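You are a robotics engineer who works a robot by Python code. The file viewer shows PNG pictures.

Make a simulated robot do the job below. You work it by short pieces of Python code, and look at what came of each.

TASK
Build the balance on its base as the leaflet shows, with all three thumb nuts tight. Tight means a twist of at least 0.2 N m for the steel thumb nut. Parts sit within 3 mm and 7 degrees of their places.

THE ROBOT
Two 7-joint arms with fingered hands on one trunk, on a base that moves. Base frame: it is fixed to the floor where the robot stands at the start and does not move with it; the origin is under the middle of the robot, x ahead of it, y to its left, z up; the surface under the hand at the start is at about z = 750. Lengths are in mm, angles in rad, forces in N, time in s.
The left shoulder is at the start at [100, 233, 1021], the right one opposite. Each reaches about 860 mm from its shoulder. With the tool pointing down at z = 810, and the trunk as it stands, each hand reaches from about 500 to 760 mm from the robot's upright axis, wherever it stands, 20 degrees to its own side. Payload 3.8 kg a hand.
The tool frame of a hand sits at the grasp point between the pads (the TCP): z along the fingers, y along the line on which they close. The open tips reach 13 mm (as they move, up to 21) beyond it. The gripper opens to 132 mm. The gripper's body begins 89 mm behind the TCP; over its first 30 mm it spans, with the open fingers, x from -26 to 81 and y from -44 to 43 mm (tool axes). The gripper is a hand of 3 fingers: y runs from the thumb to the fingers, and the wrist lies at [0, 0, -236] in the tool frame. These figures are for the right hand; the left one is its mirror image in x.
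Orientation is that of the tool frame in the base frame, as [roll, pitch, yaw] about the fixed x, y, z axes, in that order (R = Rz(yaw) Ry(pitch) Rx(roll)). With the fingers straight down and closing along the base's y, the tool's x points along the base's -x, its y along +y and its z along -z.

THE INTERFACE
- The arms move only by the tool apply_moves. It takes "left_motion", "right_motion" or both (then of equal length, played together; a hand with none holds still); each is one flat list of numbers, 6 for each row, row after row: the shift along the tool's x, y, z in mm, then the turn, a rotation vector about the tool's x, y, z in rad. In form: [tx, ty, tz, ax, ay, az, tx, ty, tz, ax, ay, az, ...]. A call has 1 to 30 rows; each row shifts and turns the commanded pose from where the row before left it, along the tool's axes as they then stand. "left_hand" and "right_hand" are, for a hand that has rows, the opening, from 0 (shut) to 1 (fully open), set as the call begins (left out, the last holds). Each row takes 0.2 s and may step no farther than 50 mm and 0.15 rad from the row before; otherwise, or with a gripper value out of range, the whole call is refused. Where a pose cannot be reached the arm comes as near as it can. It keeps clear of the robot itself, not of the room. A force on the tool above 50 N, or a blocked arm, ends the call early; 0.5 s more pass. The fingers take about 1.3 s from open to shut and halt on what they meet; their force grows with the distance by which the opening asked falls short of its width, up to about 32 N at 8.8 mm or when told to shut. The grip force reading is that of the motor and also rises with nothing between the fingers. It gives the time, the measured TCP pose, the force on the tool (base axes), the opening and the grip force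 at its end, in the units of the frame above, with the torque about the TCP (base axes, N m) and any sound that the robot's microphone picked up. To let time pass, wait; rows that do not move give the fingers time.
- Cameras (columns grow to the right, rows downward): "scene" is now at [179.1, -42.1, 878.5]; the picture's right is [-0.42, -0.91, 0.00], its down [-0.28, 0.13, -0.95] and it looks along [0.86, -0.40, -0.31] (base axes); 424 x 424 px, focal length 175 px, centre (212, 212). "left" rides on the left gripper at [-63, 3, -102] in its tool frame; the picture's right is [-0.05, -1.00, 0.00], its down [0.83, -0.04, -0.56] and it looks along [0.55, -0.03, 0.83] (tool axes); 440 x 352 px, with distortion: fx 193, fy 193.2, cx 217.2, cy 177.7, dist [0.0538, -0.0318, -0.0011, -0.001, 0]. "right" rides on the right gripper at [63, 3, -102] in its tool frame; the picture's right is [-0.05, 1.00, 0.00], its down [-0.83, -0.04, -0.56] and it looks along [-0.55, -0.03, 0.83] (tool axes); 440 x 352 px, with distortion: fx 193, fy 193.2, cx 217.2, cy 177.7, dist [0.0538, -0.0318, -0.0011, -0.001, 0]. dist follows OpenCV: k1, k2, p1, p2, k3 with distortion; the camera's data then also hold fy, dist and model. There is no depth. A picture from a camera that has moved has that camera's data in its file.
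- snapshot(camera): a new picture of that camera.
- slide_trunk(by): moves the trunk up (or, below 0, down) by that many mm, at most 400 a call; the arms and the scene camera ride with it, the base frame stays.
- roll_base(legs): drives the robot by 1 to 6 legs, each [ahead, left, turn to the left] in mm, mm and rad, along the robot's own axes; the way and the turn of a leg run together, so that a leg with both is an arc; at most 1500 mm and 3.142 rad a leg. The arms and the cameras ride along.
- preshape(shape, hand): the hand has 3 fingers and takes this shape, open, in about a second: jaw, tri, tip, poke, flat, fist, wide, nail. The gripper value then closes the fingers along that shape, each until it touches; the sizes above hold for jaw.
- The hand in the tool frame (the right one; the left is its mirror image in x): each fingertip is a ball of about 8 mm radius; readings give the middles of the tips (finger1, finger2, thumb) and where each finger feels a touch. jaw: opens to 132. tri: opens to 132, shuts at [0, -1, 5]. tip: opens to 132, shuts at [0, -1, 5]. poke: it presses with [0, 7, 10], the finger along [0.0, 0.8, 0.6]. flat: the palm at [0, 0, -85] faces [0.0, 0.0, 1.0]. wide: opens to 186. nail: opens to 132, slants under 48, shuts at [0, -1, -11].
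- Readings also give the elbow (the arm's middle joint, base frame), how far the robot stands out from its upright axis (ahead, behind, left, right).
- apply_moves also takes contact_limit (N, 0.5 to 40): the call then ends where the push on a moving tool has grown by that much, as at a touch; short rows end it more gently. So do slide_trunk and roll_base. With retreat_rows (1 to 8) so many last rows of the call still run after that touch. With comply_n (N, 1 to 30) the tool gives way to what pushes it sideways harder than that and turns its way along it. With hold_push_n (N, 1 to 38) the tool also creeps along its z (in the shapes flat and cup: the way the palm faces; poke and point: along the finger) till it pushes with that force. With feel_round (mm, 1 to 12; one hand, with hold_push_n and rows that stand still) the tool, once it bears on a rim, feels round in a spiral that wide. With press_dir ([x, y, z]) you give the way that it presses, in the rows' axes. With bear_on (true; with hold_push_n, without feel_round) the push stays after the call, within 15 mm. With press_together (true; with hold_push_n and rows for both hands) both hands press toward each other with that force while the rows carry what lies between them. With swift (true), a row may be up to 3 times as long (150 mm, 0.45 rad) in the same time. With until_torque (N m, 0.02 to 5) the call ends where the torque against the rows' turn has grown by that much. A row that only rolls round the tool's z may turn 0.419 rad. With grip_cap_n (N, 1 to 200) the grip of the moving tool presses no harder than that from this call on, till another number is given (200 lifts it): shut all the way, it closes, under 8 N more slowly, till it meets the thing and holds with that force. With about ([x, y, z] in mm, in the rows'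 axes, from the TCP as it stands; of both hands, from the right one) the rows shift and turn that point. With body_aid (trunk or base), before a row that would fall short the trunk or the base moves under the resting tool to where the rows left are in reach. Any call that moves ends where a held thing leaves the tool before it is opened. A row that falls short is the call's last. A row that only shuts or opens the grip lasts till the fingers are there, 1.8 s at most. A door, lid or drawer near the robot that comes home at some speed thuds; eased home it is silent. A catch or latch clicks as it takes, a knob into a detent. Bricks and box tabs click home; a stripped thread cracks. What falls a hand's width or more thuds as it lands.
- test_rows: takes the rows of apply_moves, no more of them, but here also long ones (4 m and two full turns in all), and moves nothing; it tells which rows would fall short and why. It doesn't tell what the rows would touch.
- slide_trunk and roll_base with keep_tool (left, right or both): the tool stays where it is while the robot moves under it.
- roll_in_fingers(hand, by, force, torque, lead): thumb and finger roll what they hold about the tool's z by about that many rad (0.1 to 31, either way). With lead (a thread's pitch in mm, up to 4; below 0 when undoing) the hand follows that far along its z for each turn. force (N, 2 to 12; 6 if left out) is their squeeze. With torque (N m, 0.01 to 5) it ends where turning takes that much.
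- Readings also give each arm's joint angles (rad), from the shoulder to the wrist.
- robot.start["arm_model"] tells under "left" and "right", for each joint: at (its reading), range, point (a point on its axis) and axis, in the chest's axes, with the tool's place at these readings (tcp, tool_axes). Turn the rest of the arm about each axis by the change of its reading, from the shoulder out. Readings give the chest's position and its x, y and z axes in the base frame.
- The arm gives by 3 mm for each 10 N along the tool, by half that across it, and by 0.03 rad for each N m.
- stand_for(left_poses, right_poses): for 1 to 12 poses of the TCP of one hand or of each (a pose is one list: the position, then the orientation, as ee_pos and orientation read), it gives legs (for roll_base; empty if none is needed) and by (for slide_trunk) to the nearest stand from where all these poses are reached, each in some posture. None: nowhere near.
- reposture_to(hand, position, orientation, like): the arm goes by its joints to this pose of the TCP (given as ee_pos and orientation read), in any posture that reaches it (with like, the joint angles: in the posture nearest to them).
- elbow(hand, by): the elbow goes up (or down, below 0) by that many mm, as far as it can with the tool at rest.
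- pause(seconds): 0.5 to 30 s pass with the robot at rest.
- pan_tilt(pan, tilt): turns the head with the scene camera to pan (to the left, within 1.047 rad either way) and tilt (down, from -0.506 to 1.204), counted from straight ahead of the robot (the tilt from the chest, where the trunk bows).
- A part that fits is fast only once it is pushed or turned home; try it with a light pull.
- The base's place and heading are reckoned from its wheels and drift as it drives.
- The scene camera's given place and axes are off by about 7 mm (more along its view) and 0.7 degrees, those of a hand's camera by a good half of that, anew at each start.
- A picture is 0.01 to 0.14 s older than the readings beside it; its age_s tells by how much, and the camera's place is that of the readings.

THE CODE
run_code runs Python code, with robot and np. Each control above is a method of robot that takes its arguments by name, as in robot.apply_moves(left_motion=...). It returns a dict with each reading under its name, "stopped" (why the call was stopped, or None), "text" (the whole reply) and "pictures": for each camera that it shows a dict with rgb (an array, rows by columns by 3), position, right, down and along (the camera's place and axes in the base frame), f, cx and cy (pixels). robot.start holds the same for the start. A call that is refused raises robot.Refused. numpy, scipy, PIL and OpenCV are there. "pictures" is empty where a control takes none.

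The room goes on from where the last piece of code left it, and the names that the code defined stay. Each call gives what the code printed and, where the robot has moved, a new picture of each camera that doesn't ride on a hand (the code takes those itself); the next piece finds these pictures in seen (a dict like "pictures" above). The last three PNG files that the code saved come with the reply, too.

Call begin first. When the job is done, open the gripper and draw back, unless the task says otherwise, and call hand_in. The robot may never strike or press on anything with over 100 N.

Request:
begin()

```text
The code runs in /workdir/runs/start0.
clock: 0.0
left_ee_pos: [434.6, -69.7, 971.7]
left_orientation: [-3.141, 0.0, -3.14]
left_force: [-0.1, -0.5, -0.3]
left_torque: [0.0, 0.0, -0.03]
left_grip_width: 131.9
left_grip_force: 0.1
left_shape: jaw
left_fingertips: [[-12.9, 74.6, 4.6], [12.3, 73.9, 6.0], [0.2, -75.1, 4.0]]
left_joint angles: [2.295, 0.506, -0.972, 1.538, -1.377, 1.946, 0.037]
left_elbow: [413.4, 208.2, 1093.2]
right_ee_pos: [297.7, -323.0, 1004.3]
right_orientation: [-3.141, 0.0, 3.142]
right_force: [0.1, 0.2, 0.7]
right_torque: [0.03, 0.01, 0.02]
right_grip_width: 131.7
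right_grip_force: 0.1
right_shape: jaw
right_fingertips: [[12.3, 74.1, 5.6], [-12.0, 74.3, 4.4], [-0.2, -75.3, 4.1]]
right_joint angles: [0.712, 1.855, 0.675, 2.208, 2.307, -2.011, -0.496]
right_elbow: [156.5, -542.1, 1097.7]
trunk travel left (down, up): [-311.0, 170.0]
robot x, y, heading: [1.5, 3.5, -0.004]
stands out: [521.0, 287.0, 298.0, 610.0]
chest position: [52.9, 0.4, 1012.6]
chest axes: [[0.8497, 0.0, -0.5273], [0.0, 1.0, 0.0], [0.5273, 0.0, 0.8497]]
head pan, tilt: [-0.429, 0.318]
at 0 s; pictures: scene
```

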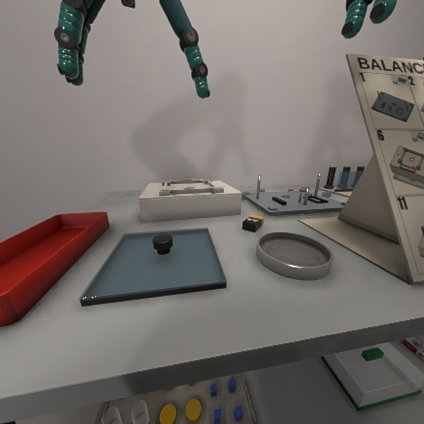

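```python
from PIL import Image
import cv2, json
print(robot.start.keys())
for k,v in robot.start.items():
    if k not in ('pictures','text'): print(k, v)
def save(p,name,scale=2):
    im=Image.fromarray(p['rgb']); im=im.resize((im.width*scale,im.height*scale),Image.LANCZOS); im.save(name)
for c in ['left','right']:
    r=robot.snapshot(camera=c)
    p=r['pictures'][c]
    print({k:v for k,v in p.items() if k!='rgb'})
    save(p,c+'.png')
```

```text
dict_keys(['stopped', 'text', 'clock', 'left_ee_pos', 'left_orientation', 'left_force', 'left_torque', 'left_grip_width', 'left_grip_force', 'left_shape', 'left_fingertips', 'left_joint angles', 'left_elbow', 'right_ee_pos', 'right_orientation', 'right_force', 'right_torque', 'right_grip_width', 'right_grip_force', 'right_shape', 'right_fingertips', 'right_joint angles', 'right_elbow', 'trunk travel left (down, up)', 'robot x, y, heading', 'stands out', 'chest position', 'chest axes', 'head pan, tilt', 'pictures', 'arm_model'])
stopped None
clock 0.0
left_ee_pos [434.6, -69.7, 971.7]
left_orientation [-3.141, 0.0, -3.14]
left_force [-0.1, -0.5, -0.3]
left_torque [0.0, 0.0, -0.03]
left_grip_width 131.9
left_grip_force 0.1
left_shape jaw
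left_fingertips [[-12.9, 74.6, 4.6], [12.3, 73.9, 6.0], [0.2, -75.1, 4.0]]
left_joint angles [2.295, 0.506, -0.972, 1.538, -1.377, 1.946, 0.037]
left_elbow [413.4, 208.2, 1093.2]
right_ee_pos [297.7, -323.0, 1004.3]
right_orientation [-3.141, 0.0, 3.142]
right_force [0.1, 0.2, 0.7]
right_torque [0.03, 0.01, 0.02]
right_grip_width 131.7
right_grip_force 0.1
right_shape jaw
right_fingertips [[12.3, 74.1, 5.6], [-12.0, 74.3, 4.4], [-0.2, -75.3, 4.1]]
right_joint angles [0.712, 1.855, 0.675, 2.208, 2.307, -2.011, -0.496]
right_elbow [156.5, -542.1, 1097.7]
trunk travel left (down, up) [-311.0, 170.0]
robot x, y, heading [1.5, 3.5, -0.004]
stands out [521.0, 287.0, 298.0, 610.0]
chest position [52.9, 0.4, 1012.6]
chest axes [[0.8497, 0.0, -0.5273], [0.0, 1.0, 0.0], [0.5273, 0.0, 0.8497]]
head pan, tilt [-0.429, 0.318]
arm_model {'left': {'at': [2.29476, 0.50597, -0.97285, 1.53729, -1.37706, 1.94569, 0.0363], 'range': [[-1.15192, 2.96706], [-0.40143, 2.56563], [-2.56563, 2.56563], [0.03491, 2.51327], [-2.86234, 2.86234], [-2.00713, 2.00713], [-3.00197, 3.00197]], 'point': [[20.0, 173.9, 0.0], [35.3, 232.9, 32.4], [106.2, 233.2, 98.2], [264.4, 206.6, 259.6], [265.2, 119.0, 307.4], [220.4, -69.2, 366.7], [249.4, -69.2, 320.0]], 'axis': [[0.0, -0.9553, -0.2955], [-0.6624, -0.2214, 0.7157], [-0.7333, -0.0038, -0.6799], [0.6337, -0.3661, -0.6815], [0.2216, 0.9299, -0.2934], [0.8493, -0.0362, 0.5266], [-0.527, 0.0001, 0.8499]], 'slides': [False, False, False, False, False, False, False], 'tcp': [344.9, -69.2, 165.9], 'tool_axes': [[-0.8499, -0.0001, -0.527], [-0.0001, 1.0, -0.0001], [0.527, -0.0001, -0.8499]]}, 'right': {'at': [0.71122, 1.85528, 0.67509, 2.20749, 2.30785, -2.0101, -0.49515], 'range': [[-1.15192, 2.96706], [-0.40143, 2.56563], [-2.56563, 2.56563], [0.03491, 2.51327],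 [-2.86234, 2.86234], [-2.00713, 2.00713], [-3.00197, 3.00197]], 'point': [[20.0, -173.9, 0.0], [33.3, -241.5, 4.7], [34.3, -334.2, 32.2], [42.0, -542.2, 124.2], [58.9, -484.3, 203.6], [87.6, -323.1, 322.7], [116.6, -323.1, 275.9]], 'axis': [[0.0, -0.9553, 0.2955], [-0.7575, -0.1929, -0.6236], [0.0101, -0.9587, 0.2843], [-0.983, 0.0426, 0.1787], [0.1415, 0.7961, 0.5883], [0.7474, -0.4756, 0.4639], [0.5273, 0.0, -0.8497]], 'slides': [False, False, False, False, False, False, False], 'tcp': [212.2, -323.1, 121.8], 'tool_axes': [[-0.8497, 0.0004, -0.5273], [0.0004, 1.0, 0.0002], [0.5273, 0.0, -0.8497]]}}
{'position': array([ 496.4,  -65.7, 1073.6]), 'right': array([ 5.230e-02, -9.986e-01, -2.000e-04]), 'down': array([-0.8304, -0.0436,  0.5554]), 'along': array([-0.5546, -0.0288, -0.8315]), 'f': 193.0, 'cx': 217.2, 'cy': 177.7, 'fy': 193.2, 'dist': array([ 0.0538, -0.0318, -0.0011, -0.001 ,  0.    ]), 'model': 'radial', 'age_s': 0.039}
{'position': array([ 233.8, -319.6, 1105.9]), 'right': array([5.130e-02, 9.987e-01, 5.000e-04]), 'down': array([ 0.831 , -0.043 ,  0.5547]), 'along': array([ 0.554, -0.028, -0.832]), 'f': 193.0, 'cx': 217.2, 'cy': 177.7, 'fy': 193.2, 'dist': array([ 0.0538, -0.0318, -0.0011, -0.001 ,  0.    ]), 'model': 'radial', 'age_s': 0.024}
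at 0 s; pictures: left.png, right.png
```

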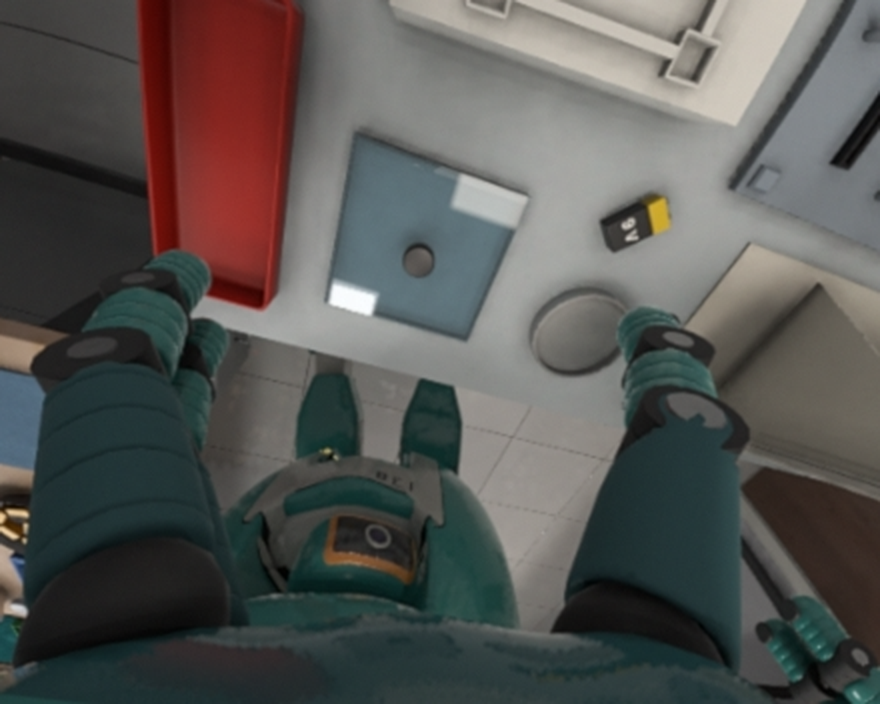

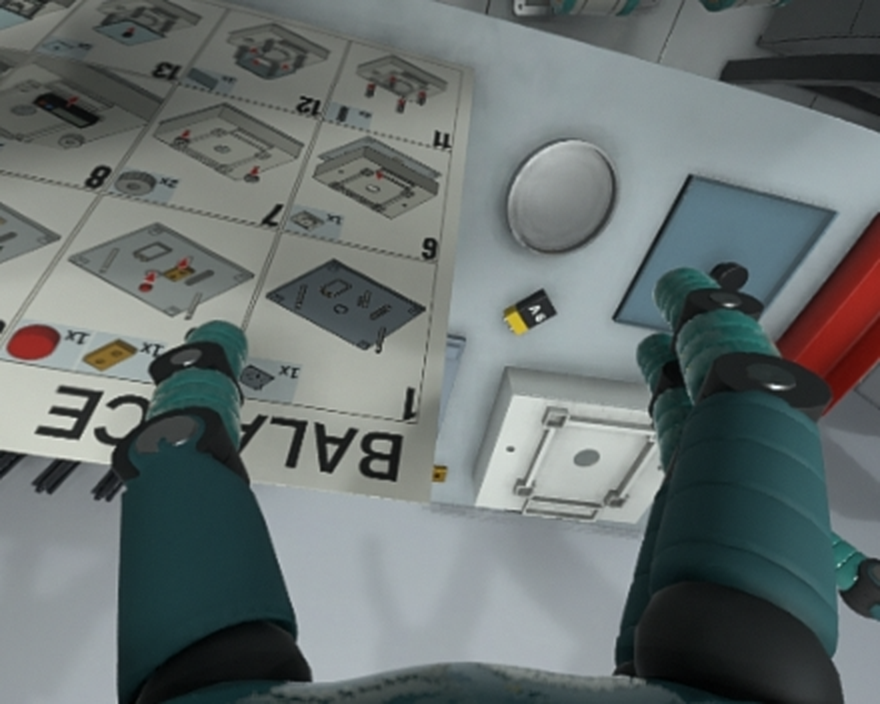

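```python
ims=[]
for i,(pan,tilt) in enumerate([(-1.04,0.1),(0.0,0.3),(0.9,0.3)]):
    r=robot.pan_tilt(pan=pan,tilt=tilt)
    p=robot.snapshot(camera='scene')['pictures']['scene']
    print({k:v for k,v in p.items() if k!='rgb'})
    save(p,f's{i}.png',3 if i==0 else 2)
```

```text
{'position': array([169.9, -56.5, 900.6]), 'right': array([-0.5645, -0.8255,  0.    ]), 'down': array([-0.0811,  0.0554, -0.9952]), 'along': array([ 0.8215, -0.5617, -0.0982]), 'f': 174.9, 'cx': 212.0, 'cy': 212.0, 'age_s': 0.045}
{'position': array([ 1.884e+02, -2.000e-01,  8.804e+02]), 'right': array([-0.0018, -1.    ,  0.    ]), 'down': array([-2.932e-01,  5.000e-04, -9.560e-01]), 'along': array([ 0.956 , -0.0017, -0.2932]), 'f': 174.9, 'cx': 212.0, 'cy': 212.0, 'age_s': 0.051}
{'position': array([170.8,  57. , 880.2]), 'right': array([ 0.5633, -0.8263,  0.    ]), 'down': array([-0.2441, -0.1664, -0.9554]), 'along': array([ 0.7894,  0.5381, -0.2954]), 'f': 174.9, 'cx': 212.0, 'cy': 212.0, 'age_s': 0.024}
at 4 s; pictures: scene, s0.png, s1.png, s2.png
```

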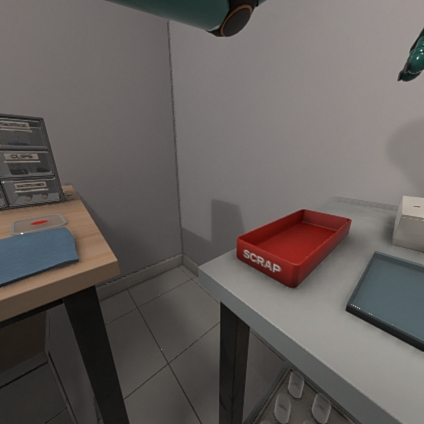

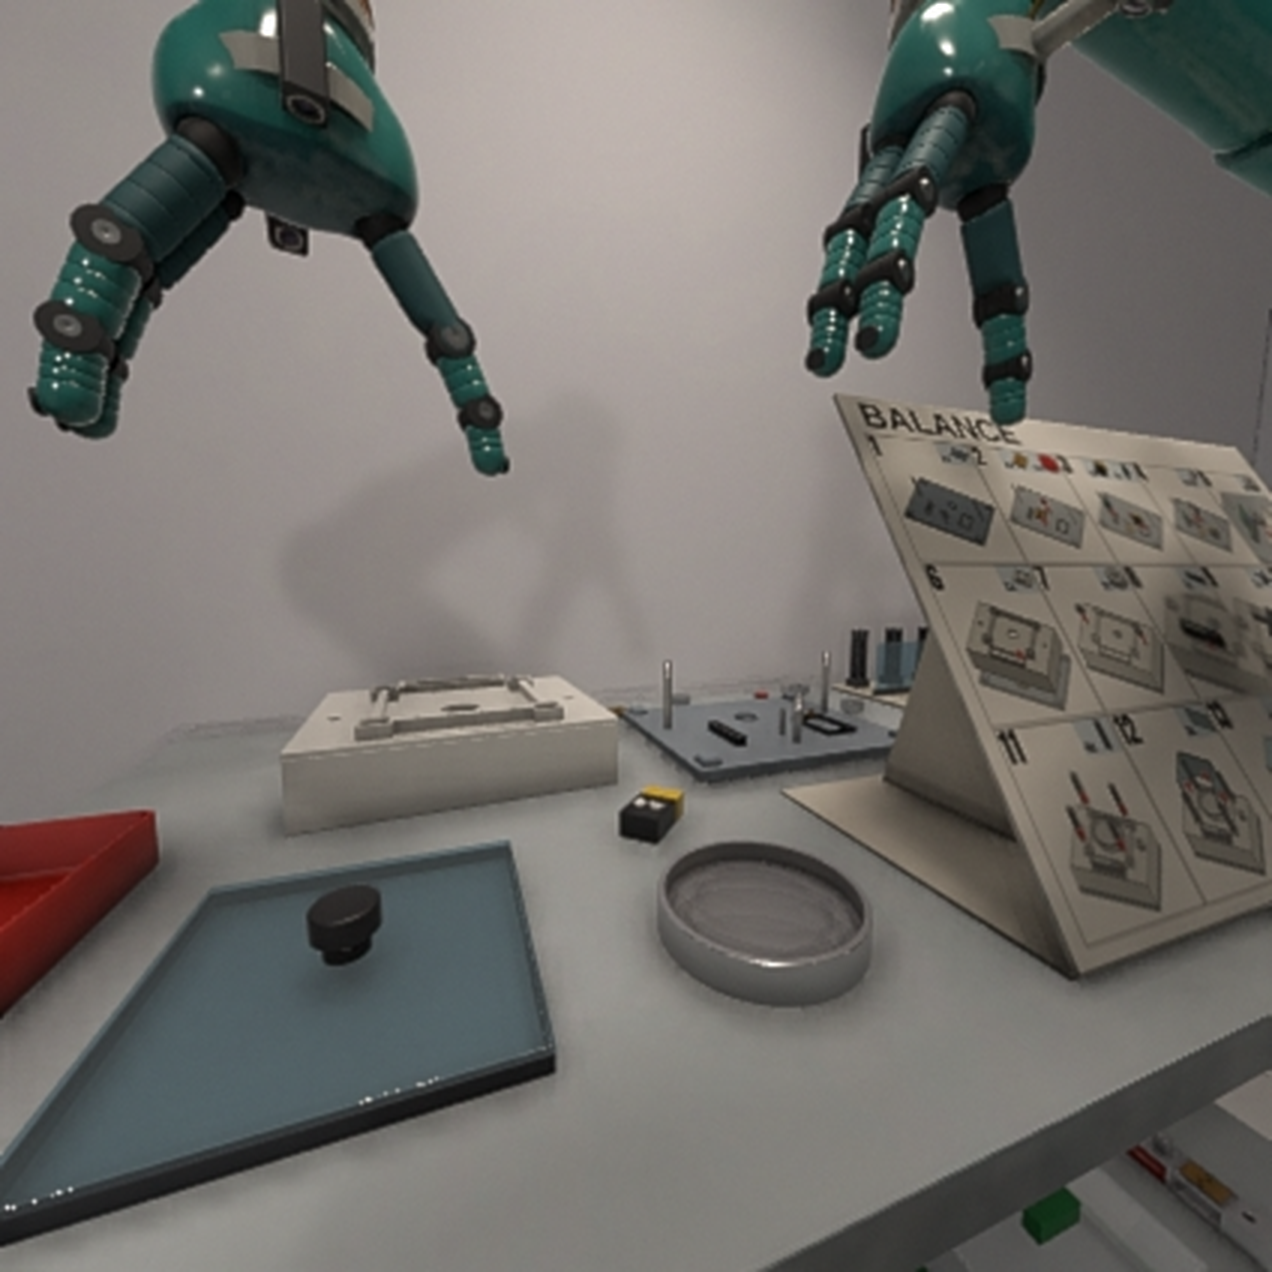

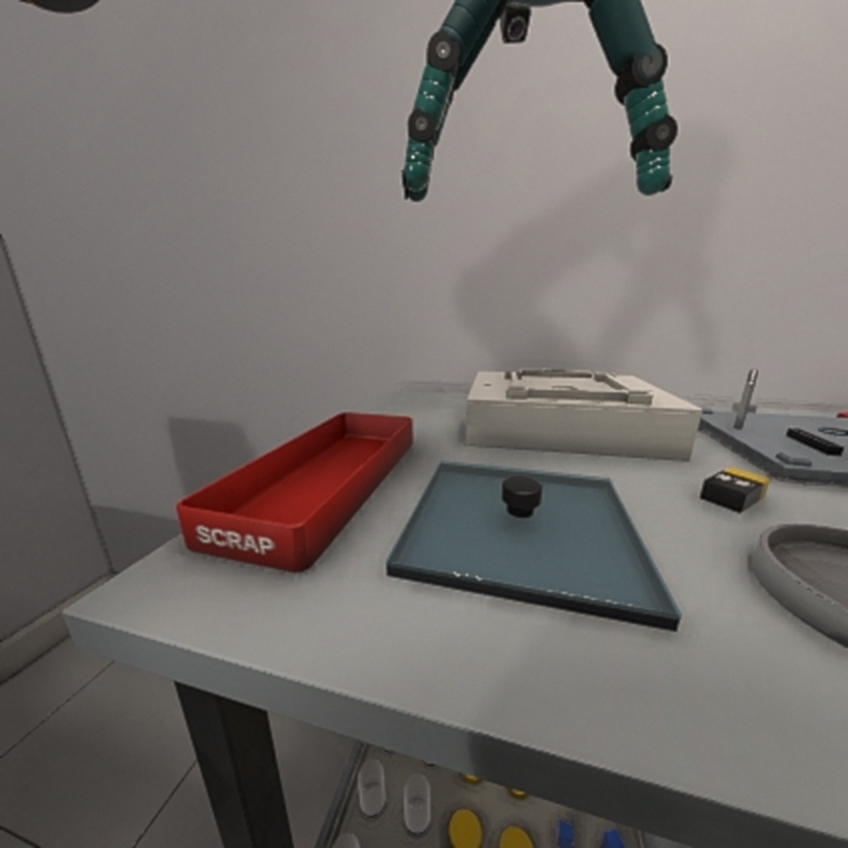

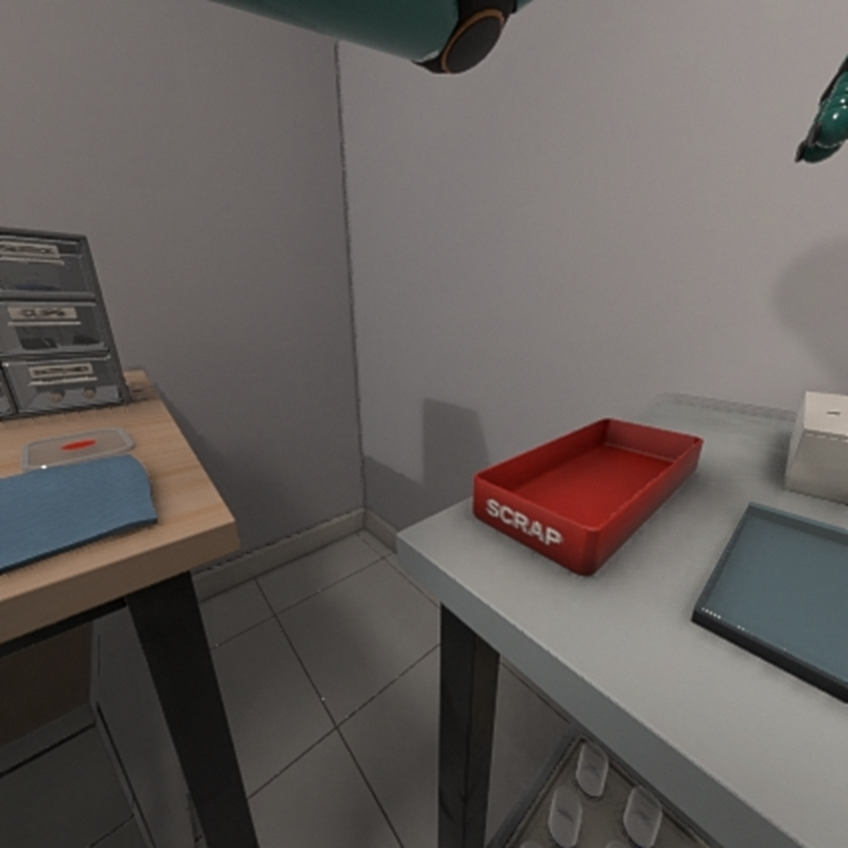

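```python
from scipy.spatial.transform import Rotation as Rot
import pickle, time
np.set_printoptions(precision=3,suppress=True,linewidth=160)
S={'last':robot.start}
def upd(r):
    if 'left_ee_pos' in r: S['last']=r
    return r
def pose(h,r=None):
    r=r or S['last']
    return np.array(r[h+'_ee_pos'],float), Rot.from_euler('xyz',r[h+'_orientation']).as_matrix()
def brief(r,h=None):
    hs=[h] if h else ['left','right']
    for h in hs:
        print(h,'pos',r[h+'_ee_pos'],'ori',r[h+'_orientation'],'F',r[h+'_force'],'T',r[h+'_torque'],'w',r[h+'_grip_width'],'gf',r[h+'_grip_force'])
    if r.get('stopped'): print('STOPPED',r['stopped'])
PICS={}
def snap(c,name=None,scale=2,flip=False,show=True):
    r=robot.snapshot(camera=c); p=r['pictures'][c]
    if 'left_ee_pos' in r: upd(r)
    if name:
        PICS[name]=p
        if show:
            im=Image.fromarray(p['rgb'])
            im=im.resize((im.width*scale,im.height*scale),Image.BICUBIC)
            if flip: im=im.rotate(180)
            im.save(name+'.png')
    return p
def KD(p):
    K=np.array([[p['f'],0,p['cx']],[0,p.get('fy',p['f']),p['cy']],[0,0,1.]])
    return K,np.array(p.get('dist',np.zeros(5)),float)
def CR(p):
    M=np.array([p['right'],p['down'],p['along']],float).T
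    u,s,vt=np.linalg.svd(M); return u@vt
def ray(p,u,v):
    K,D=KD(p)
    x=cv2.undistortPoints(np.array([[[u,v]]],float),K,D)[0,0]
    d=CR(p)@np.array([x[0],x[1],1.]); return np.array(p['position'],float),d/np.linalg.norm(d)
def onz(p,u,v,z):
    o,d=ray(p,u,v); return o+d*(z-o[2])/d[2]
def proj(p,X):
    X=np.atleast_2d(np.array(X,float)); K,D=KD(p)
    Xc=(X-np.array(p['position']))@CR(p)
    uv,_=cv2.projectPoints(Xc,np.zeros(3),np.zeros(3),K,D)
    return uv[:,0,:]
def tri(obs):
    A=np.zeros((3,3));b=np.zeros(3);rs=[]
    for p,u,v in obs:
        o,d=ray(p,u,v);M=np.eye(3)-np.outer(d,d);A+=M;b+=M@o;rs.append((o,M))
    X=np.linalg.solve(A,b)
    return X,[round(float(np.linalg.norm(M@(X-o))),1) for o,M in rs]
r=robot.snapshot(camera='right'); print(r.keys()); print(r['text'])
pr=snap('right','r0',show=False); pl=snap('left','l0',show=False)
print('leaflet BL',onz(pr,472/2,67/2,750),'foot rear', onz(pl,750/2,243/2,750))
print('table edge',onz(pl,240/2,333/2,750),onz(pl,620/2,423/2,750))
print('battery',tri([(pr,530/2,312/2),(pl,636/2,222/2)]))
print('knob',tri([(pr,730/2,275/2),(pl,419/2,260/2)]))
print('lid corner',tri([(pr,690/2,175/2),(pl,467/2,338/2)]))
print(r.get('head pan, tilt'))
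```

```text
dict_keys(['stopped', 'text', 'taken', 'pictures'])
taken
leaflet BL [ 220.006 -291.074  750.   ] foot rear [ 405.875 -332.754  750.   ]
table edge [296.471 110.537 750.   ] [ 199.937 -290.946  750.   ]
battery (array([ 419.785, -231.404,  754.147]), [0.5, 0.5])
knob (array([385.176, -58.736, 768.641]), [0.3, 0.3])
lid corner (array([ 302.03 , -108.247,  748.266]), [0.5, 0.5])
None
at 4 s; pictures: none, as the robot has not moved
```

```python
r=upd(robot.pan_tilt(pan=-1.04,tilt=0.1)); print(r['text'])
ps=snap('scene','s0',show=False)
print('TL',tri([(ps,836/3,395/3),(pr,432/2,501/2)]))
print('BL',tri([(ps,1075/3,977/3),(pr,472/2,67/2)]))
TL=tri([(ps,836/3,395/3),(pr,432/2,501/2)])[0]
print('TR',onz(ps,1237/3,447/3,TL[2]))
print('base corner',tri([(ps,700/3,772/3),(pl,731/2,184/2)]))
```

```text
clock: 5.7
left_ee_pos: [434.7, -69.7, 971.7]
left_orientation: [-3.141, 0.0, -3.14]
left_force: [-0.2, -0.7, -0.2]
left_torque: [-0.03, -0.03, -0.02]
left_grip_width: 131.9
left_grip_force: 0.0
left_shape: jaw
left_fingertips: [[-12.9, 74.6, 4.6], [12.3, 73.9, 6.0], [0.2, -75.1, 4.0]]
left_joint angles: [2.295, 0.506, -0.972, 1.538, -1.377, 1.946, 0.037]
left_elbow: [413.4, 208.2, 1093.2]
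right_ee_pos: [297.7, -323.0, 1004.3]
right_orientation: [-3.141, 0.0, 3.142]
right_force: [0.8, -0.4, 0.7]
right_torque: [0.0, 0.05, 0.0]
right_grip_width: 131.7
right_grip_force: 0.1
right_shape: jaw
right_fingertips: [[12.3, 74.1, 5.6], [-12.0, 74.3, 4.4], [-0.2, -75.3, 4.1]]
right_joint angles: [0.712, 1.855, 0.675, 2.208, 2.307, -2.011, -0.496]
right_elbow: [156.5, -542.1, 1097.7]
trunk travel left (down, up): [-311.0, 170.0]
robot x, y, heading: [1.5, 3.5, -0.004]
stands out: [521.0, 287.0, 298.0, 610.0]
chest position: [52.9, 0.4, 1012.6]
chest axes: [[0.8497, 0.0, -0.5273], [0.0, 1.0, 0.0], [0.5273, 0.0, 0.8497]]
head pan, tilt: [-0.6, 0.101]
cut short: leg 1
TL (array([ 365.239, -328.394, 1009.199]), [1.9, 1.9])
BL (array([ 223.278, -290.864,  756.817]), [3.1, 3.1])
TR [ 255.734 -702.079 1009.199]
base corner (array([ 447.866, -295.812,  761.011]), [7.1, 7.1])
at 6 s; pictures: scene
```

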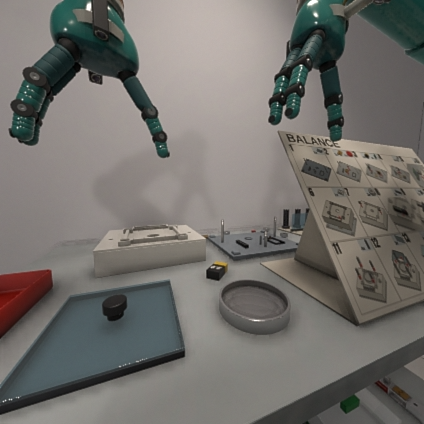

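```python
r=upd(robot.slide_trunk(by=165)); print(r['text'])
r=upd(robot.pan_tilt(pan=-0.6,tilt=0.4))
snap('left','l1'); snap('right','r1',flip=True); snap('scene','s1')
```

```text
clock: 8.4
left_ee_pos: [435.0, -68.6, 1134.2]
left_orientation: [3.141, -0.006, -3.14]
left_force: [-0.3, 0.2, -0.3]
left_torque: [0.03, 0.01, 0.03]
left_grip_width: 131.9
left_grip_force: 0.1
left_shape: jaw
left_fingertips: [[-12.9, 74.6, 4.6], [12.3, 73.9, 6.0], [0.2, -75.1, 4.0]]
left_joint angles: [1.976, 0.41, -1.11, 1.267, -1.358, 1.822, -0.241]
left_elbow: [338.2, 205.1, 1293.5]
right_ee_pos: [299.4, -323.0, 1168.1]
right_orientation: [-3.141, -0.004, 3.142]
right_force: [-0.7, -0.9, 0.5]
right_torque: [-0.02, 0.03, 0.0]
right_grip_width: 131.7
right_grip_force: 0.1
right_shape: jaw
right_fingertips: [[12.3, 74.1, 5.6], [-12.0, 74.3, 4.4], [-0.2, -75.3, 4.1]]
right_joint angles: [0.166, 2.265, 0.377, 2.035, 2.349, -1.552, -0.934]
right_elbow: [48.9, -482.2, 1388.3]
trunk travel left (down, up): [-476.0, 5.0]
robot x, y, heading: [1.7, 3.5, -0.004]
stands out: [524.0, 280.0, 302.0, 563.0]
chest position: [-11.1, 0.9, 1179.3]
chest axes: [[0.9888, 0.0001, -0.1493], [-0.0001, 1.0, 0.0001], [0.1493, -0.0001, 0.9888]]
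head pan, tilt: [-0.6, 0.101]
at 10 s; pictures: scene, l1.png, r1.png, s1.png
```

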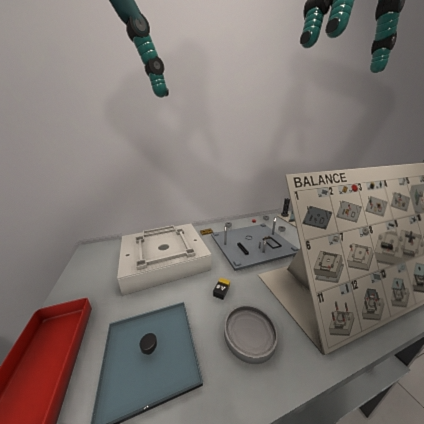

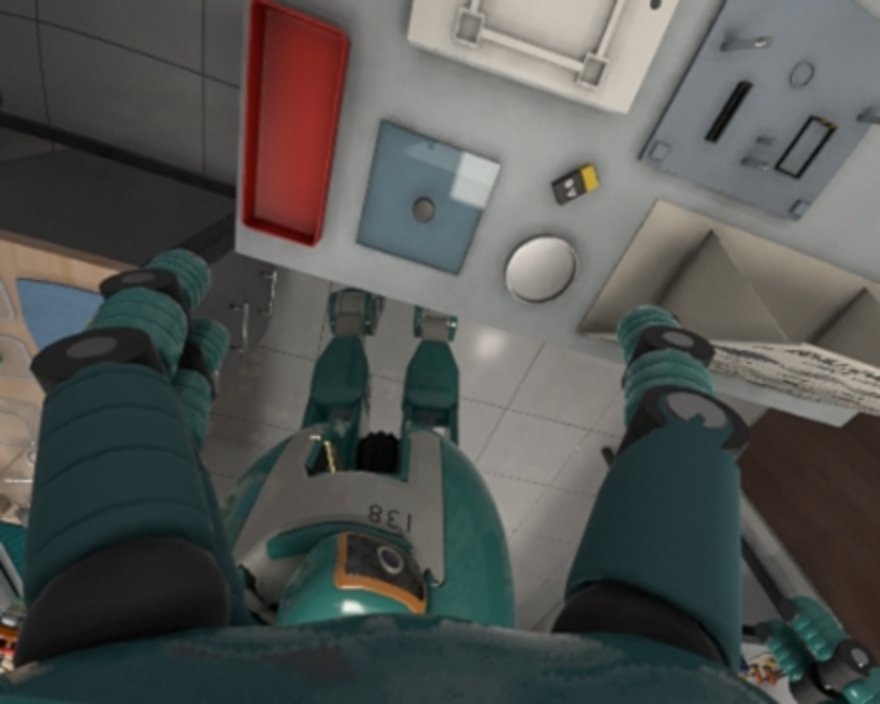

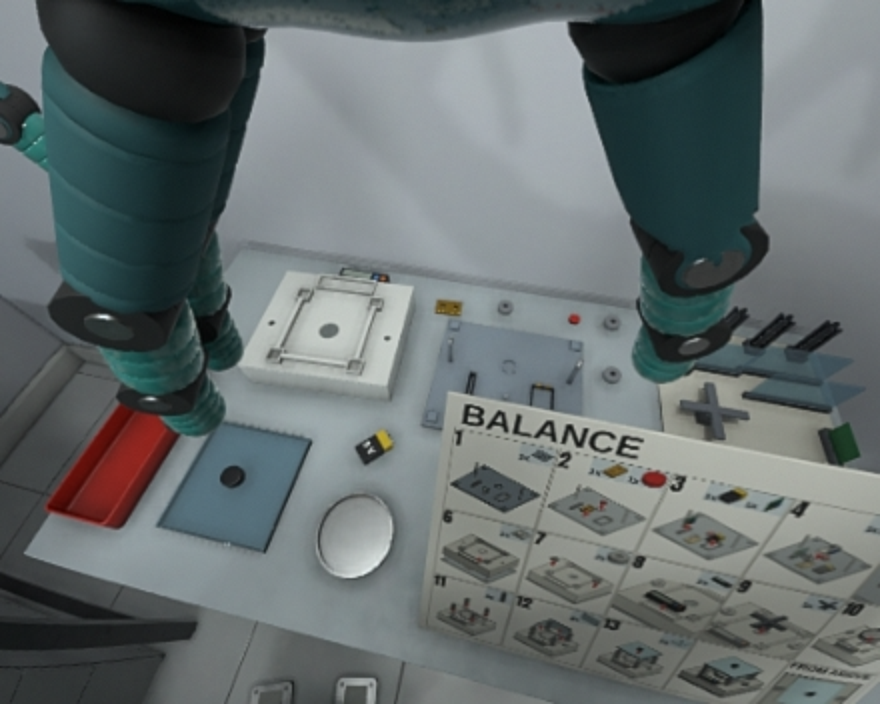

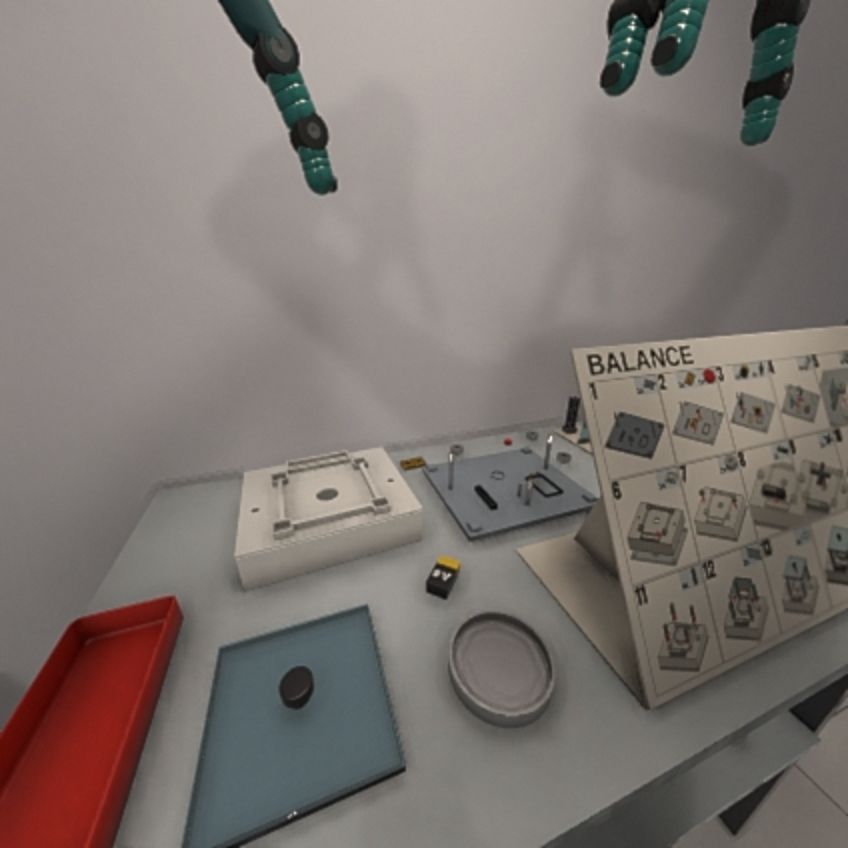

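```python
def rows_to(p0,R0,p1,R1,step=40,astep=0.13,n=None):
    p0=np.array(p0,float);p1=np.array(p1,float)
    rv=Rot.from_matrix(R0.T@R1).as_rotvec()
    if n is None: n=max(1,int(np.ceil(max(np.linalg.norm(p1-p0)/step,np.linalg.norm(rv)/astep))))
    rows=[];R=R0.copy();dR=Rot.from_rotvec(rv/n).as_matrix()
    for i in range(n):
        rows.append(list(R.T@(p1-p0)/n)+list(rv/n)); R=R@dR
    return rows
def flat(rows): return [float(x) for r in rows for x in r]
def path_rows(h,wps,step=40,astep=0.13):
    p,R=pose(h); rows=[]
    for w in wps:
        p1,R1=w[0],w[1]
        if R1 is None: R1=R
        rows+=rows_to(p,R,p1,R1,step,astep); p,R=np.array(p1,float),R1
    return rows
def test(h,wps):
    p,R=pose(h); rows=[]
    for p1,R1 in wps:
        if R1 is None: R1=R
        rows+=rows_to(p,R,p1,R1,n=1); p,R=np.array(p1,float),R1
    r=robot.test_rows(**{h+'_motion':flat(rows)}); return r['text']
def play(h,rows,hand=None,**kw):
    r=None
    for i in range(0,len(rows),30):
        a={h+'_motion':flat(rows[i:i+30])}
        if hand is not None: a[h+'_hand']=float(hand)
        r=upd(robot.apply_moves(**a,**kw))
        if r['stopped']: print('STOPPED',r['stopped']); break
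    return r
def go(h,p,R=None,step=40,astep=0.13,hand=None,quiet=False,**kw):
    r=play(h,path_rows(h,[(p,R)],step,astep),hand,**kw)
    pm,Rm=pose(h)
    e=np.linalg.norm(pm-np.array(p)); 
    ea=0 if R is None else np.linalg.norm(Rot.from_matrix(Rm.T@R).as_rotvec())
    if not quiet or e>3: print(h,'at',pm,'err %.1f mm %.3f rad'%(e,ea),'F',r[h+'_force'],'w',r[h+'_grip_width'],'gf',r[h+'_grip_force'])
    return r
def Rz(a): return Rot.from_euler('z',a).as_matrix()
def Ry(a): return Rot.from_euler('y',a).as_matrix()
def Rx(a): return Rot.from_euler('x',a).as_matrix()
RD=np.diag([-1.,1,-1])
def down(yaw_deg,pitch_deg=0,roll_deg=0):
    # pitch>0: fingers lean forward (along the yaw direction)
    return Rz(np.radians(yaw_deg))@Ry(-np.radians(pitch_deg))@Rx(np.radians(roll_deg))@RD
CAM={'right':np.array([63,3,-102.]),'left':np.array([-63,3,-102.])}
BL=np.array([222,-291,752.]);TL=np.array([365,-328,1009.])
lv=np.array([-0.26,-0.966,0]); lu=(TL-BL)/np.linalg.norm(TL-BL); ln=np.cross(lv,lu); print(ln,np.linalg.norm(TL-BL))
for s,t,d in [(100,200,200),(200,200,200),(300,200,200),(100,100,200),(300,100,200)]:
    R=down(-14,20); c=BL+lv*s+lu*t+ln*d; p=c-R@CAM['right']
    print(s,t,p,test('right',[(p,R)]))
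```

```text
[-0.838  0.225  0.498] 296.42368326434377
100 200 [ 215.545 -393.153  950.793] right hand would fall short: row 1 (row 1: joint 4 at its end (1 is at the shoulder); short by 95.0 mm and 0.175 rad; the last pose is in reach with the trunk moved by -250.0 mm; with body_aid the robot looks for a place from which the rows are in reach)
right fingertips at the last pose, as now bent (base frame): [[224.0, -319.0, 943.0], [246.0, -324.0, 951.0], [199.0, -466.0, 947.0]]
200 200 [ 189.545 -489.753  950.793] every row is in reach
right fingertips at the last pose, as now bent (base frame): [[198.0, -415.0, 942.0], [220.0, -421.0, 951.0], [173.0, -563.0, 947.0]]
300 200 [ 163.545 -586.353  950.793] every row is in reach
right fingertips at the last pose, as now bent (base frame): [[172.0, -512.0, 942.0], [194.0, -517.0, 951.0], [147.0, -659.0, 947.0]]
100 100 [ 167.303 -380.671  864.093] right hand would fall short: row 1 (row 1: joint 4 at its end (1 is at the shoulder); short by 190.0 mm and 0.227 rad; the last pose is in reach with the trunk moved by -350.0 mm; with body_aid the robot looks for a place from which the rows are in reach)
right fingertips at the last pose, as now bent (base frame): [[176.0, -306.0, 856.0], [198.0, -312.0, 864.0], [151.0, -453.0, 861.0]]
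300 100 [ 115.303 -573.871  864.093] every row is in reach
right fingertips at the last pose, as now bent (base frame): [[124.0, -499.0, 856.0], [146.0, -505.0, 864.0], [99.0, -647.0, 860.0]]
at 10 s; pictures: scene
```

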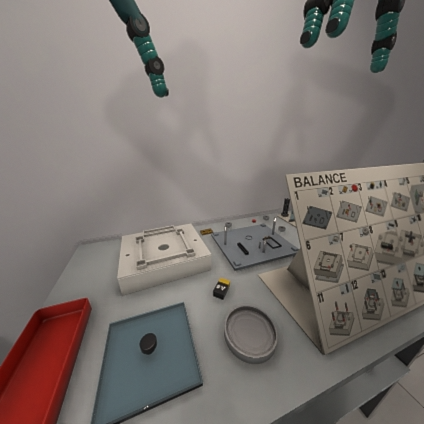

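```python
print(test('right',[((250,-450,1170),down(-90,0))]))
go('right',(250,-450,1170),down(-90,0))
snap('right','r2',flip=True)
print(test('right',[((100,-550,1170),down(-170,0))]))
go('right',(100,-550,1170),down(-170,0))
snap('right','r3',flip=True)
print(S['last']['text'])
```

```text
every row is in reach
right fingertips at the last pose, as now bent (base frame): [[324.0, -438.0, 1165.0], [324.0, -462.0, 1165.0], [175.0, -450.0, 1166.0]]
right at [ 250.4 -450.9 1170.9] err 1.3 mm 0.008 rad F [-0.8, 0.2, 0.0] w 131.7 gf 0.1
right hand would fall short: row 1 (row 1: joint 1, 6 at its end (1 is at the shoulder); short by 88.0 mm and 0.681 rad; another posture of the arm reaches the last pose; with body_aid the robot looks for a place from which the rows are in reach)
right fingertips at the last pose, as now bent (base frame): [[125.0, -621.0, 1165.0], [102.0, -625.0, 1165.0], [87.0, -476.0, 1166.0]]
right at [ 174.1 -500.  1167.4] err 89.4 mm 0.683 rad F [0.0, 0.1, 0.0] w 131.7 gf 0.1
clock: 14.3
left_ee_pos: [434.5, -68.5, 1136.0]
left_orientation: [3.139, 0.0, 3.141]
left_force: [1.4, -0.1, 0.3]
left_torque: [0.04, -0.03, -0.01]
left_grip_width: 131.9
left_grip_force: 0.0
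left_shape: jaw
left_fingertips: [[-12.9, 74.6, 4.6], [12.3, 73.9, 6.0], [0.2, -75.1, 4.0]]
left_joint angles: [1.984, 0.415, -1.107, 1.274, -1.356, 1.826, -0.234]
left_elbow: [340.2, 202.1, 1291.9]
right_ee_pos: [174.1, -500.0, 1167.4]
right_orientation: [-3.14, -0.002, 0.858]
right_force: [0.0, 0.1, 0.0]
right_torque: [0.01, 0.0, 0.01]
right_grip_width: 131.7
right_grip_force: 0.1
right_shape: jaw
right_fingertips: [[12.3, 74.1, 5.6], [-12.0, 74.3, 4.4], [-0.2, -75.3, 4.1]]
right_joint angles: [-1.145, 1.489, 1.824, 2.002, 2.028, -2.021, 0.977]
right_elbow: [-86.1, -540.8, 1266.4]
right hand out of reach, approached as far as the arm can: row 6 (row 6: joint 1, 6 at its end (1 is at the shoulder); short by 7.0 mm and 0.052 rad)
right joints allow a turn about the tool's z of: [1.92, -3.84]
trunk travel left (down, up): [-476.0, 5.0]
robot x, y, heading: [1.5, 3.5, -0.004]
stands out: [521.0, 280.0, 302.0, 614.0]
chest position: [-11.0, -1.0, 1177.8]
chest axes: [[0.988, 0.0, -0.1543], [0.0, 1.0, 0.0], [0.1543, 0.0, 0.988]]
head pan, tilt: [-0.6, 0.398]
at 14 s; pictures: scene, r2.png, r3.png
```

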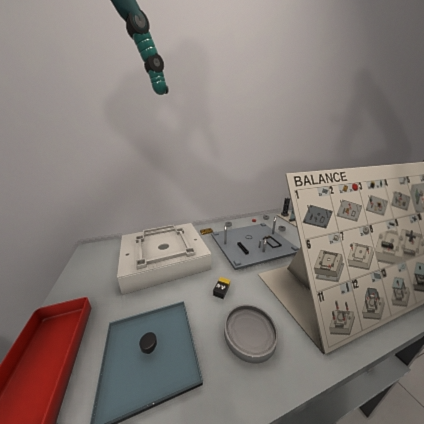

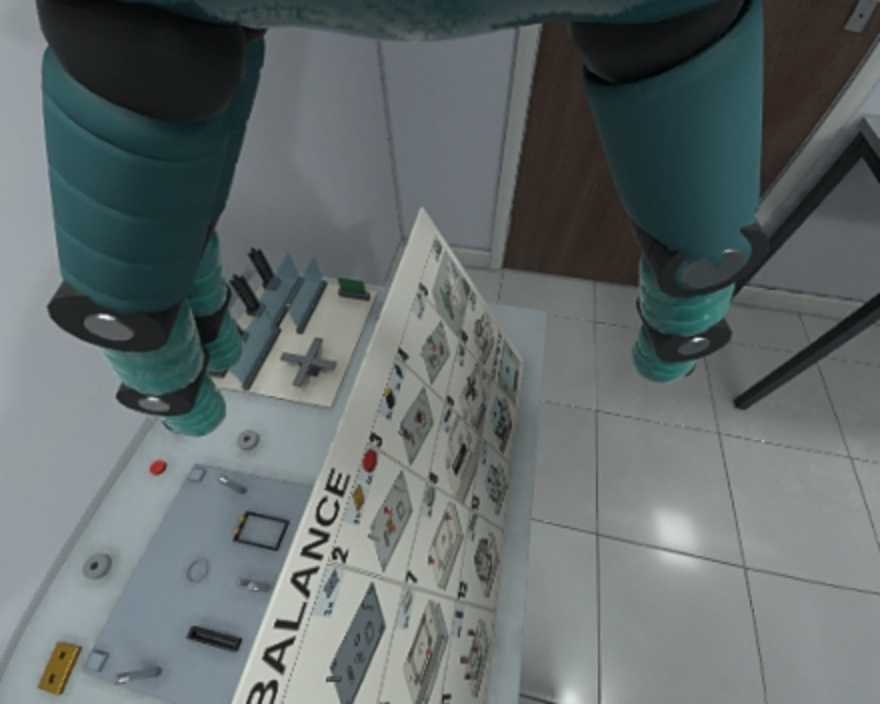

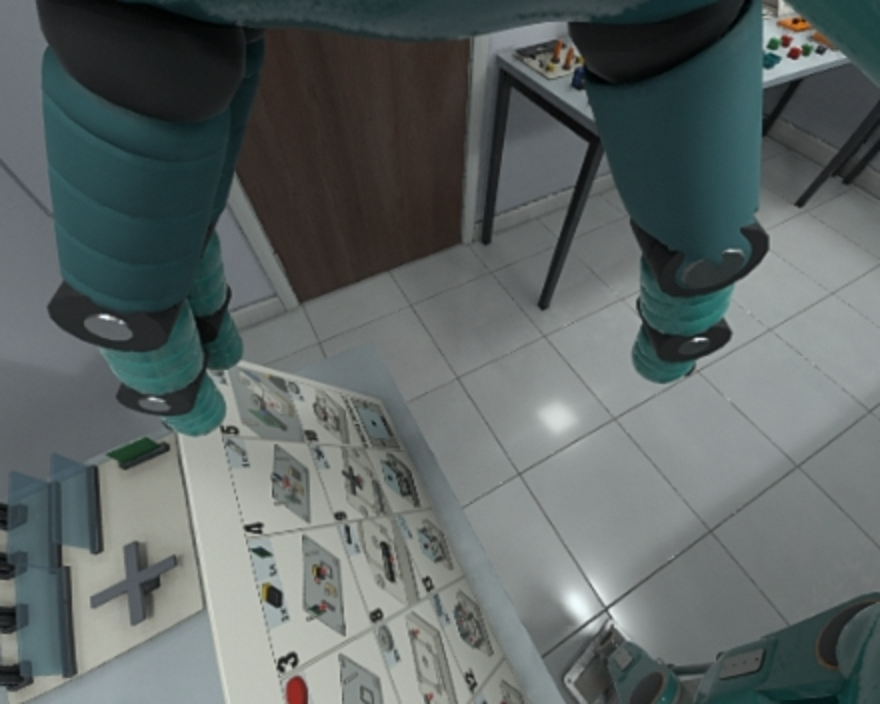

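```python
def ok(h,wps):
    t=test(h,wps); 
    if not t.startswith('every row'): print('TEST:',t.split('\n')[0]); return False
    return True
_go=go
def go(h,p,R=None,check=True,**kw):
    if check and not ok(h,[(p,R)]): raise RuntimeError('not in reach')
    return _go(h,p,R,**kw)
go('right',(250,-450,1170),down(-90,0))
go('right',(400,-300,1170),down(0,0))
go('left',(420,150,1150),down(0,0))
r=upd(robot.roll_base(legs=[[-220,0,0],[0,-130,-0.24]])); print(r['text'])
snap('right','r2',flip=True)
```

```text
right at [ 249.  -450.6 1171.1] err 1.6 mm 0.002 rad F [-0.5, 1.1, -0.1] w 131.7 gf 0.0
right at [ 398.4 -298.9 1169.9] err 1.9 mm 0.006 rad F [-0.2, 0.2, 0.2] w 131.7 gf 0.1
left at [ 421.6  150.5 1148.6] err 2.2 mm 0.003 rad F [0.6, -0.4, 0.2] w 131.9 gf 0.0
clock: 24.0
left_ee_pos: [203.6, -76.8, 1148.5]
left_orientation: [-3.138, -0.001, 2.906]
left_force: [-0.3, -0.3, -0.4]
left_torque: [-0.04, -0.02, 0.01]
left_grip_width: 131.9
left_grip_force: 0.2
left_shape: jaw
left_fingertips: [[-12.9, 74.6, 4.6], [12.3, 73.9, 6.0], [0.2, -75.1, 4.0]]
left_joint angles: [1.876, 1.068, -1.143, 1.759, -1.196, 1.799, -0.398]
left_elbow: [131.3, 201.7, 1307.3]
right_ee_pos: [78.8, -508.9, 1169.7]
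right_orientation: [-3.139, 0.003, 2.909]
right_force: [0.5, 0.6, -0.1]
right_torque: [-0.01, -0.02, 0.03]
right_grip_width: 131.7
right_grip_force: 0.1
right_shape: jaw
right_fingertips: [[12.3, 74.1, 5.6], [-12.0, 74.3, 4.4], [-0.2, -75.3, 4.1]]
right_joint angles: [-0.812, 2.367, 1.346, 1.644, 2.126, -1.686, -0.895]
right_elbow: [-197.2, -611.8, 1357.0]
trunk travel left (down, up): [-477.0, 5.0]
robot x, y, heading: [-242.1, -126.4, -0.235]
stands out: [508.0, 280.0, 472.0, 541.0]
chest position: [-252.8, -122.1, 1180.4]
chest axes: [[0.9623, -0.2294, -0.1463], [0.2317, 0.9728, -0.001], [0.1426, -0.033, 0.9892]]
head pan, tilt: [-0.6, 0.398]
at 24 s; pictures: scene, r2.png
```

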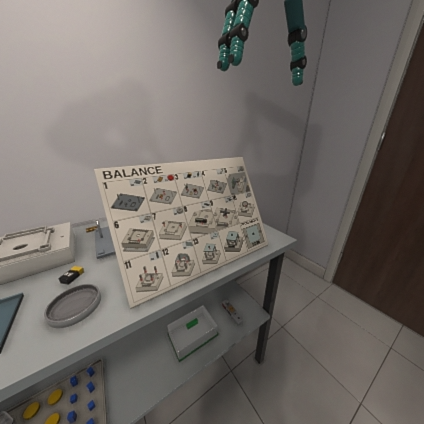

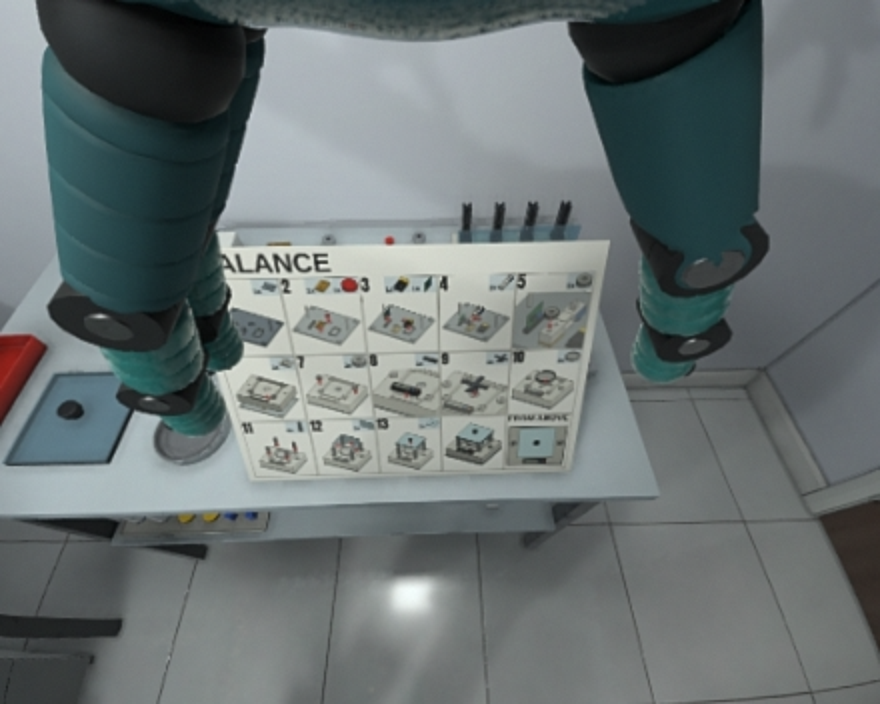

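```python
def F(u,v,s=2): # flipped picture px -> raw px
    return 439.5-u/s, 351.5-v/s
def U(u,v,s=2): return u/s-0.5, v/s-0.5
p=PICS['r2']; ps=snap('scene','s2',show=False)
BLn=tri([(p,*F(249,481)),(ps,130,307)]); BRn=tri([(p,*F(571,471)),(ps,268,245)]); TRn=tri([(p,*F(609,240)),(ps,243,157)])
print(BLn,BRn,TRn)
print(onz(p,*F(249,481),752),onz(p,*F(571,471),752),onz(p,*F(609,240),1009))
r=upd(robot.slide_trunk(by=-100)); brief(r)
```

```text
(array([ 216.587, -294.959,  767.974]), [3.3, 3.3]) (array([ 117.732, -693.133,  758.043]), [0.4, 0.4]) (array([ 258.565, -729.587, 1015.434]), [3.0, 3.0])
[ 225.837 -286.185  752.   ] [ 119.253 -695.398  752.   ] [ 267.977 -735.009 1009.   ]
left pos [203.1, -76.7, 1050.5] ori [3.141, 0.002, 2.908] F [-1.6, -0.3, -1.1] T [0.01, 0.0, 0.02] w 131.9 gf 0.0
right pos [78.5, -510.9, 1071.0] ori [3.141, 0.003, 2.909] F [0.7, -0.1, -0.5] T [0.0, 0.0, 0.04] w 131.7 gf 0.1
at 26 s; pictures: scene
```

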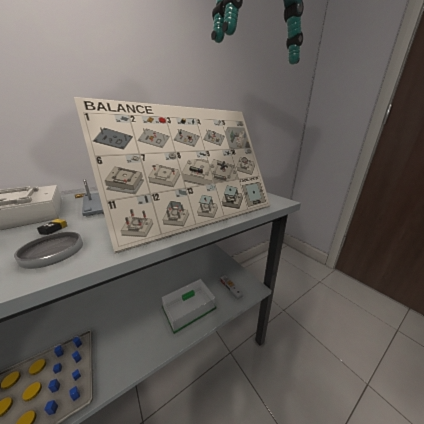

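```python
BL=np.array([223,-288,752.]);BR=np.array([118,-695,752.])
lv=(BR-BL)/np.linalg.norm(BR-BL); lh=np.array([-lv[1],lv[0],0]); lu=lh*0.5+np.array([0,0,0.866]); ln=np.cross(lv,lu)
LY=np.degrees(np.arctan2(lh[1],lh[0])); print(LY,ln)
def rect(p,O,ex,ey,x0,x1,y0,y1,res=4,interp=cv2.INTER_CUBIC):
    xs=np.arange(x0,x1,1/res); ys=np.arange(y1,y0,-1/res)
    X,Y=np.meshgrid(xs,ys); P=O+X[...,None]*ex+Y[...,None]*ey
    uv=proj(p,P.reshape(-1,3)).reshape(X.shape+(2,)).astype(np.float32)
    return cv2.remap(p['rgb'],uv[...,0],uv[...,1],interp)
def leafview(s,t,d,pitch):
    R=down(LY,pitch); c=BL+lv*s+lu*t+ln*d; return c-R@CAM['right'],R
p,R=leafview(85,235,175,5); print(p)
go('right',p+ln*40,R); go('right',p,R)
robot.pause(seconds=0.5)
q=snap('right','lf1',flip=True)
Image.fromarray(rect(q,BL,lv,lu,0,180,130,297,6)).save('a.png')
```

```text
-14.466036406716137 [-0.839  0.216  0.5  ]
[ 237.425 -382.603  946.889]
TEST: right hand would fall short: row 1 (row 1: joint 2 at its end (1 is at the shoulder); short by 34.0 mm and 0.017 rad; another posture of the arm reaches the last pose; with body_aid the robot looks for a place from which the rows are in reach)
Traceback (most recent call last):
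  File "code10", line 13, in <module>
    go('right',p+ln*40,R); go('right',p,R)
    ~~^^^^^^^^^^^^^^^^^^^
  File "code8", line 8, in go
    if check and not ok(h,[(p,R)]): raise RuntimeError('not in reach')
                                    ^^^^^^^^^^^^^^^^^^^^^^^^^^^^^^^^^^
RuntimeError: not in reach
at 26 s; pictures: scene
```

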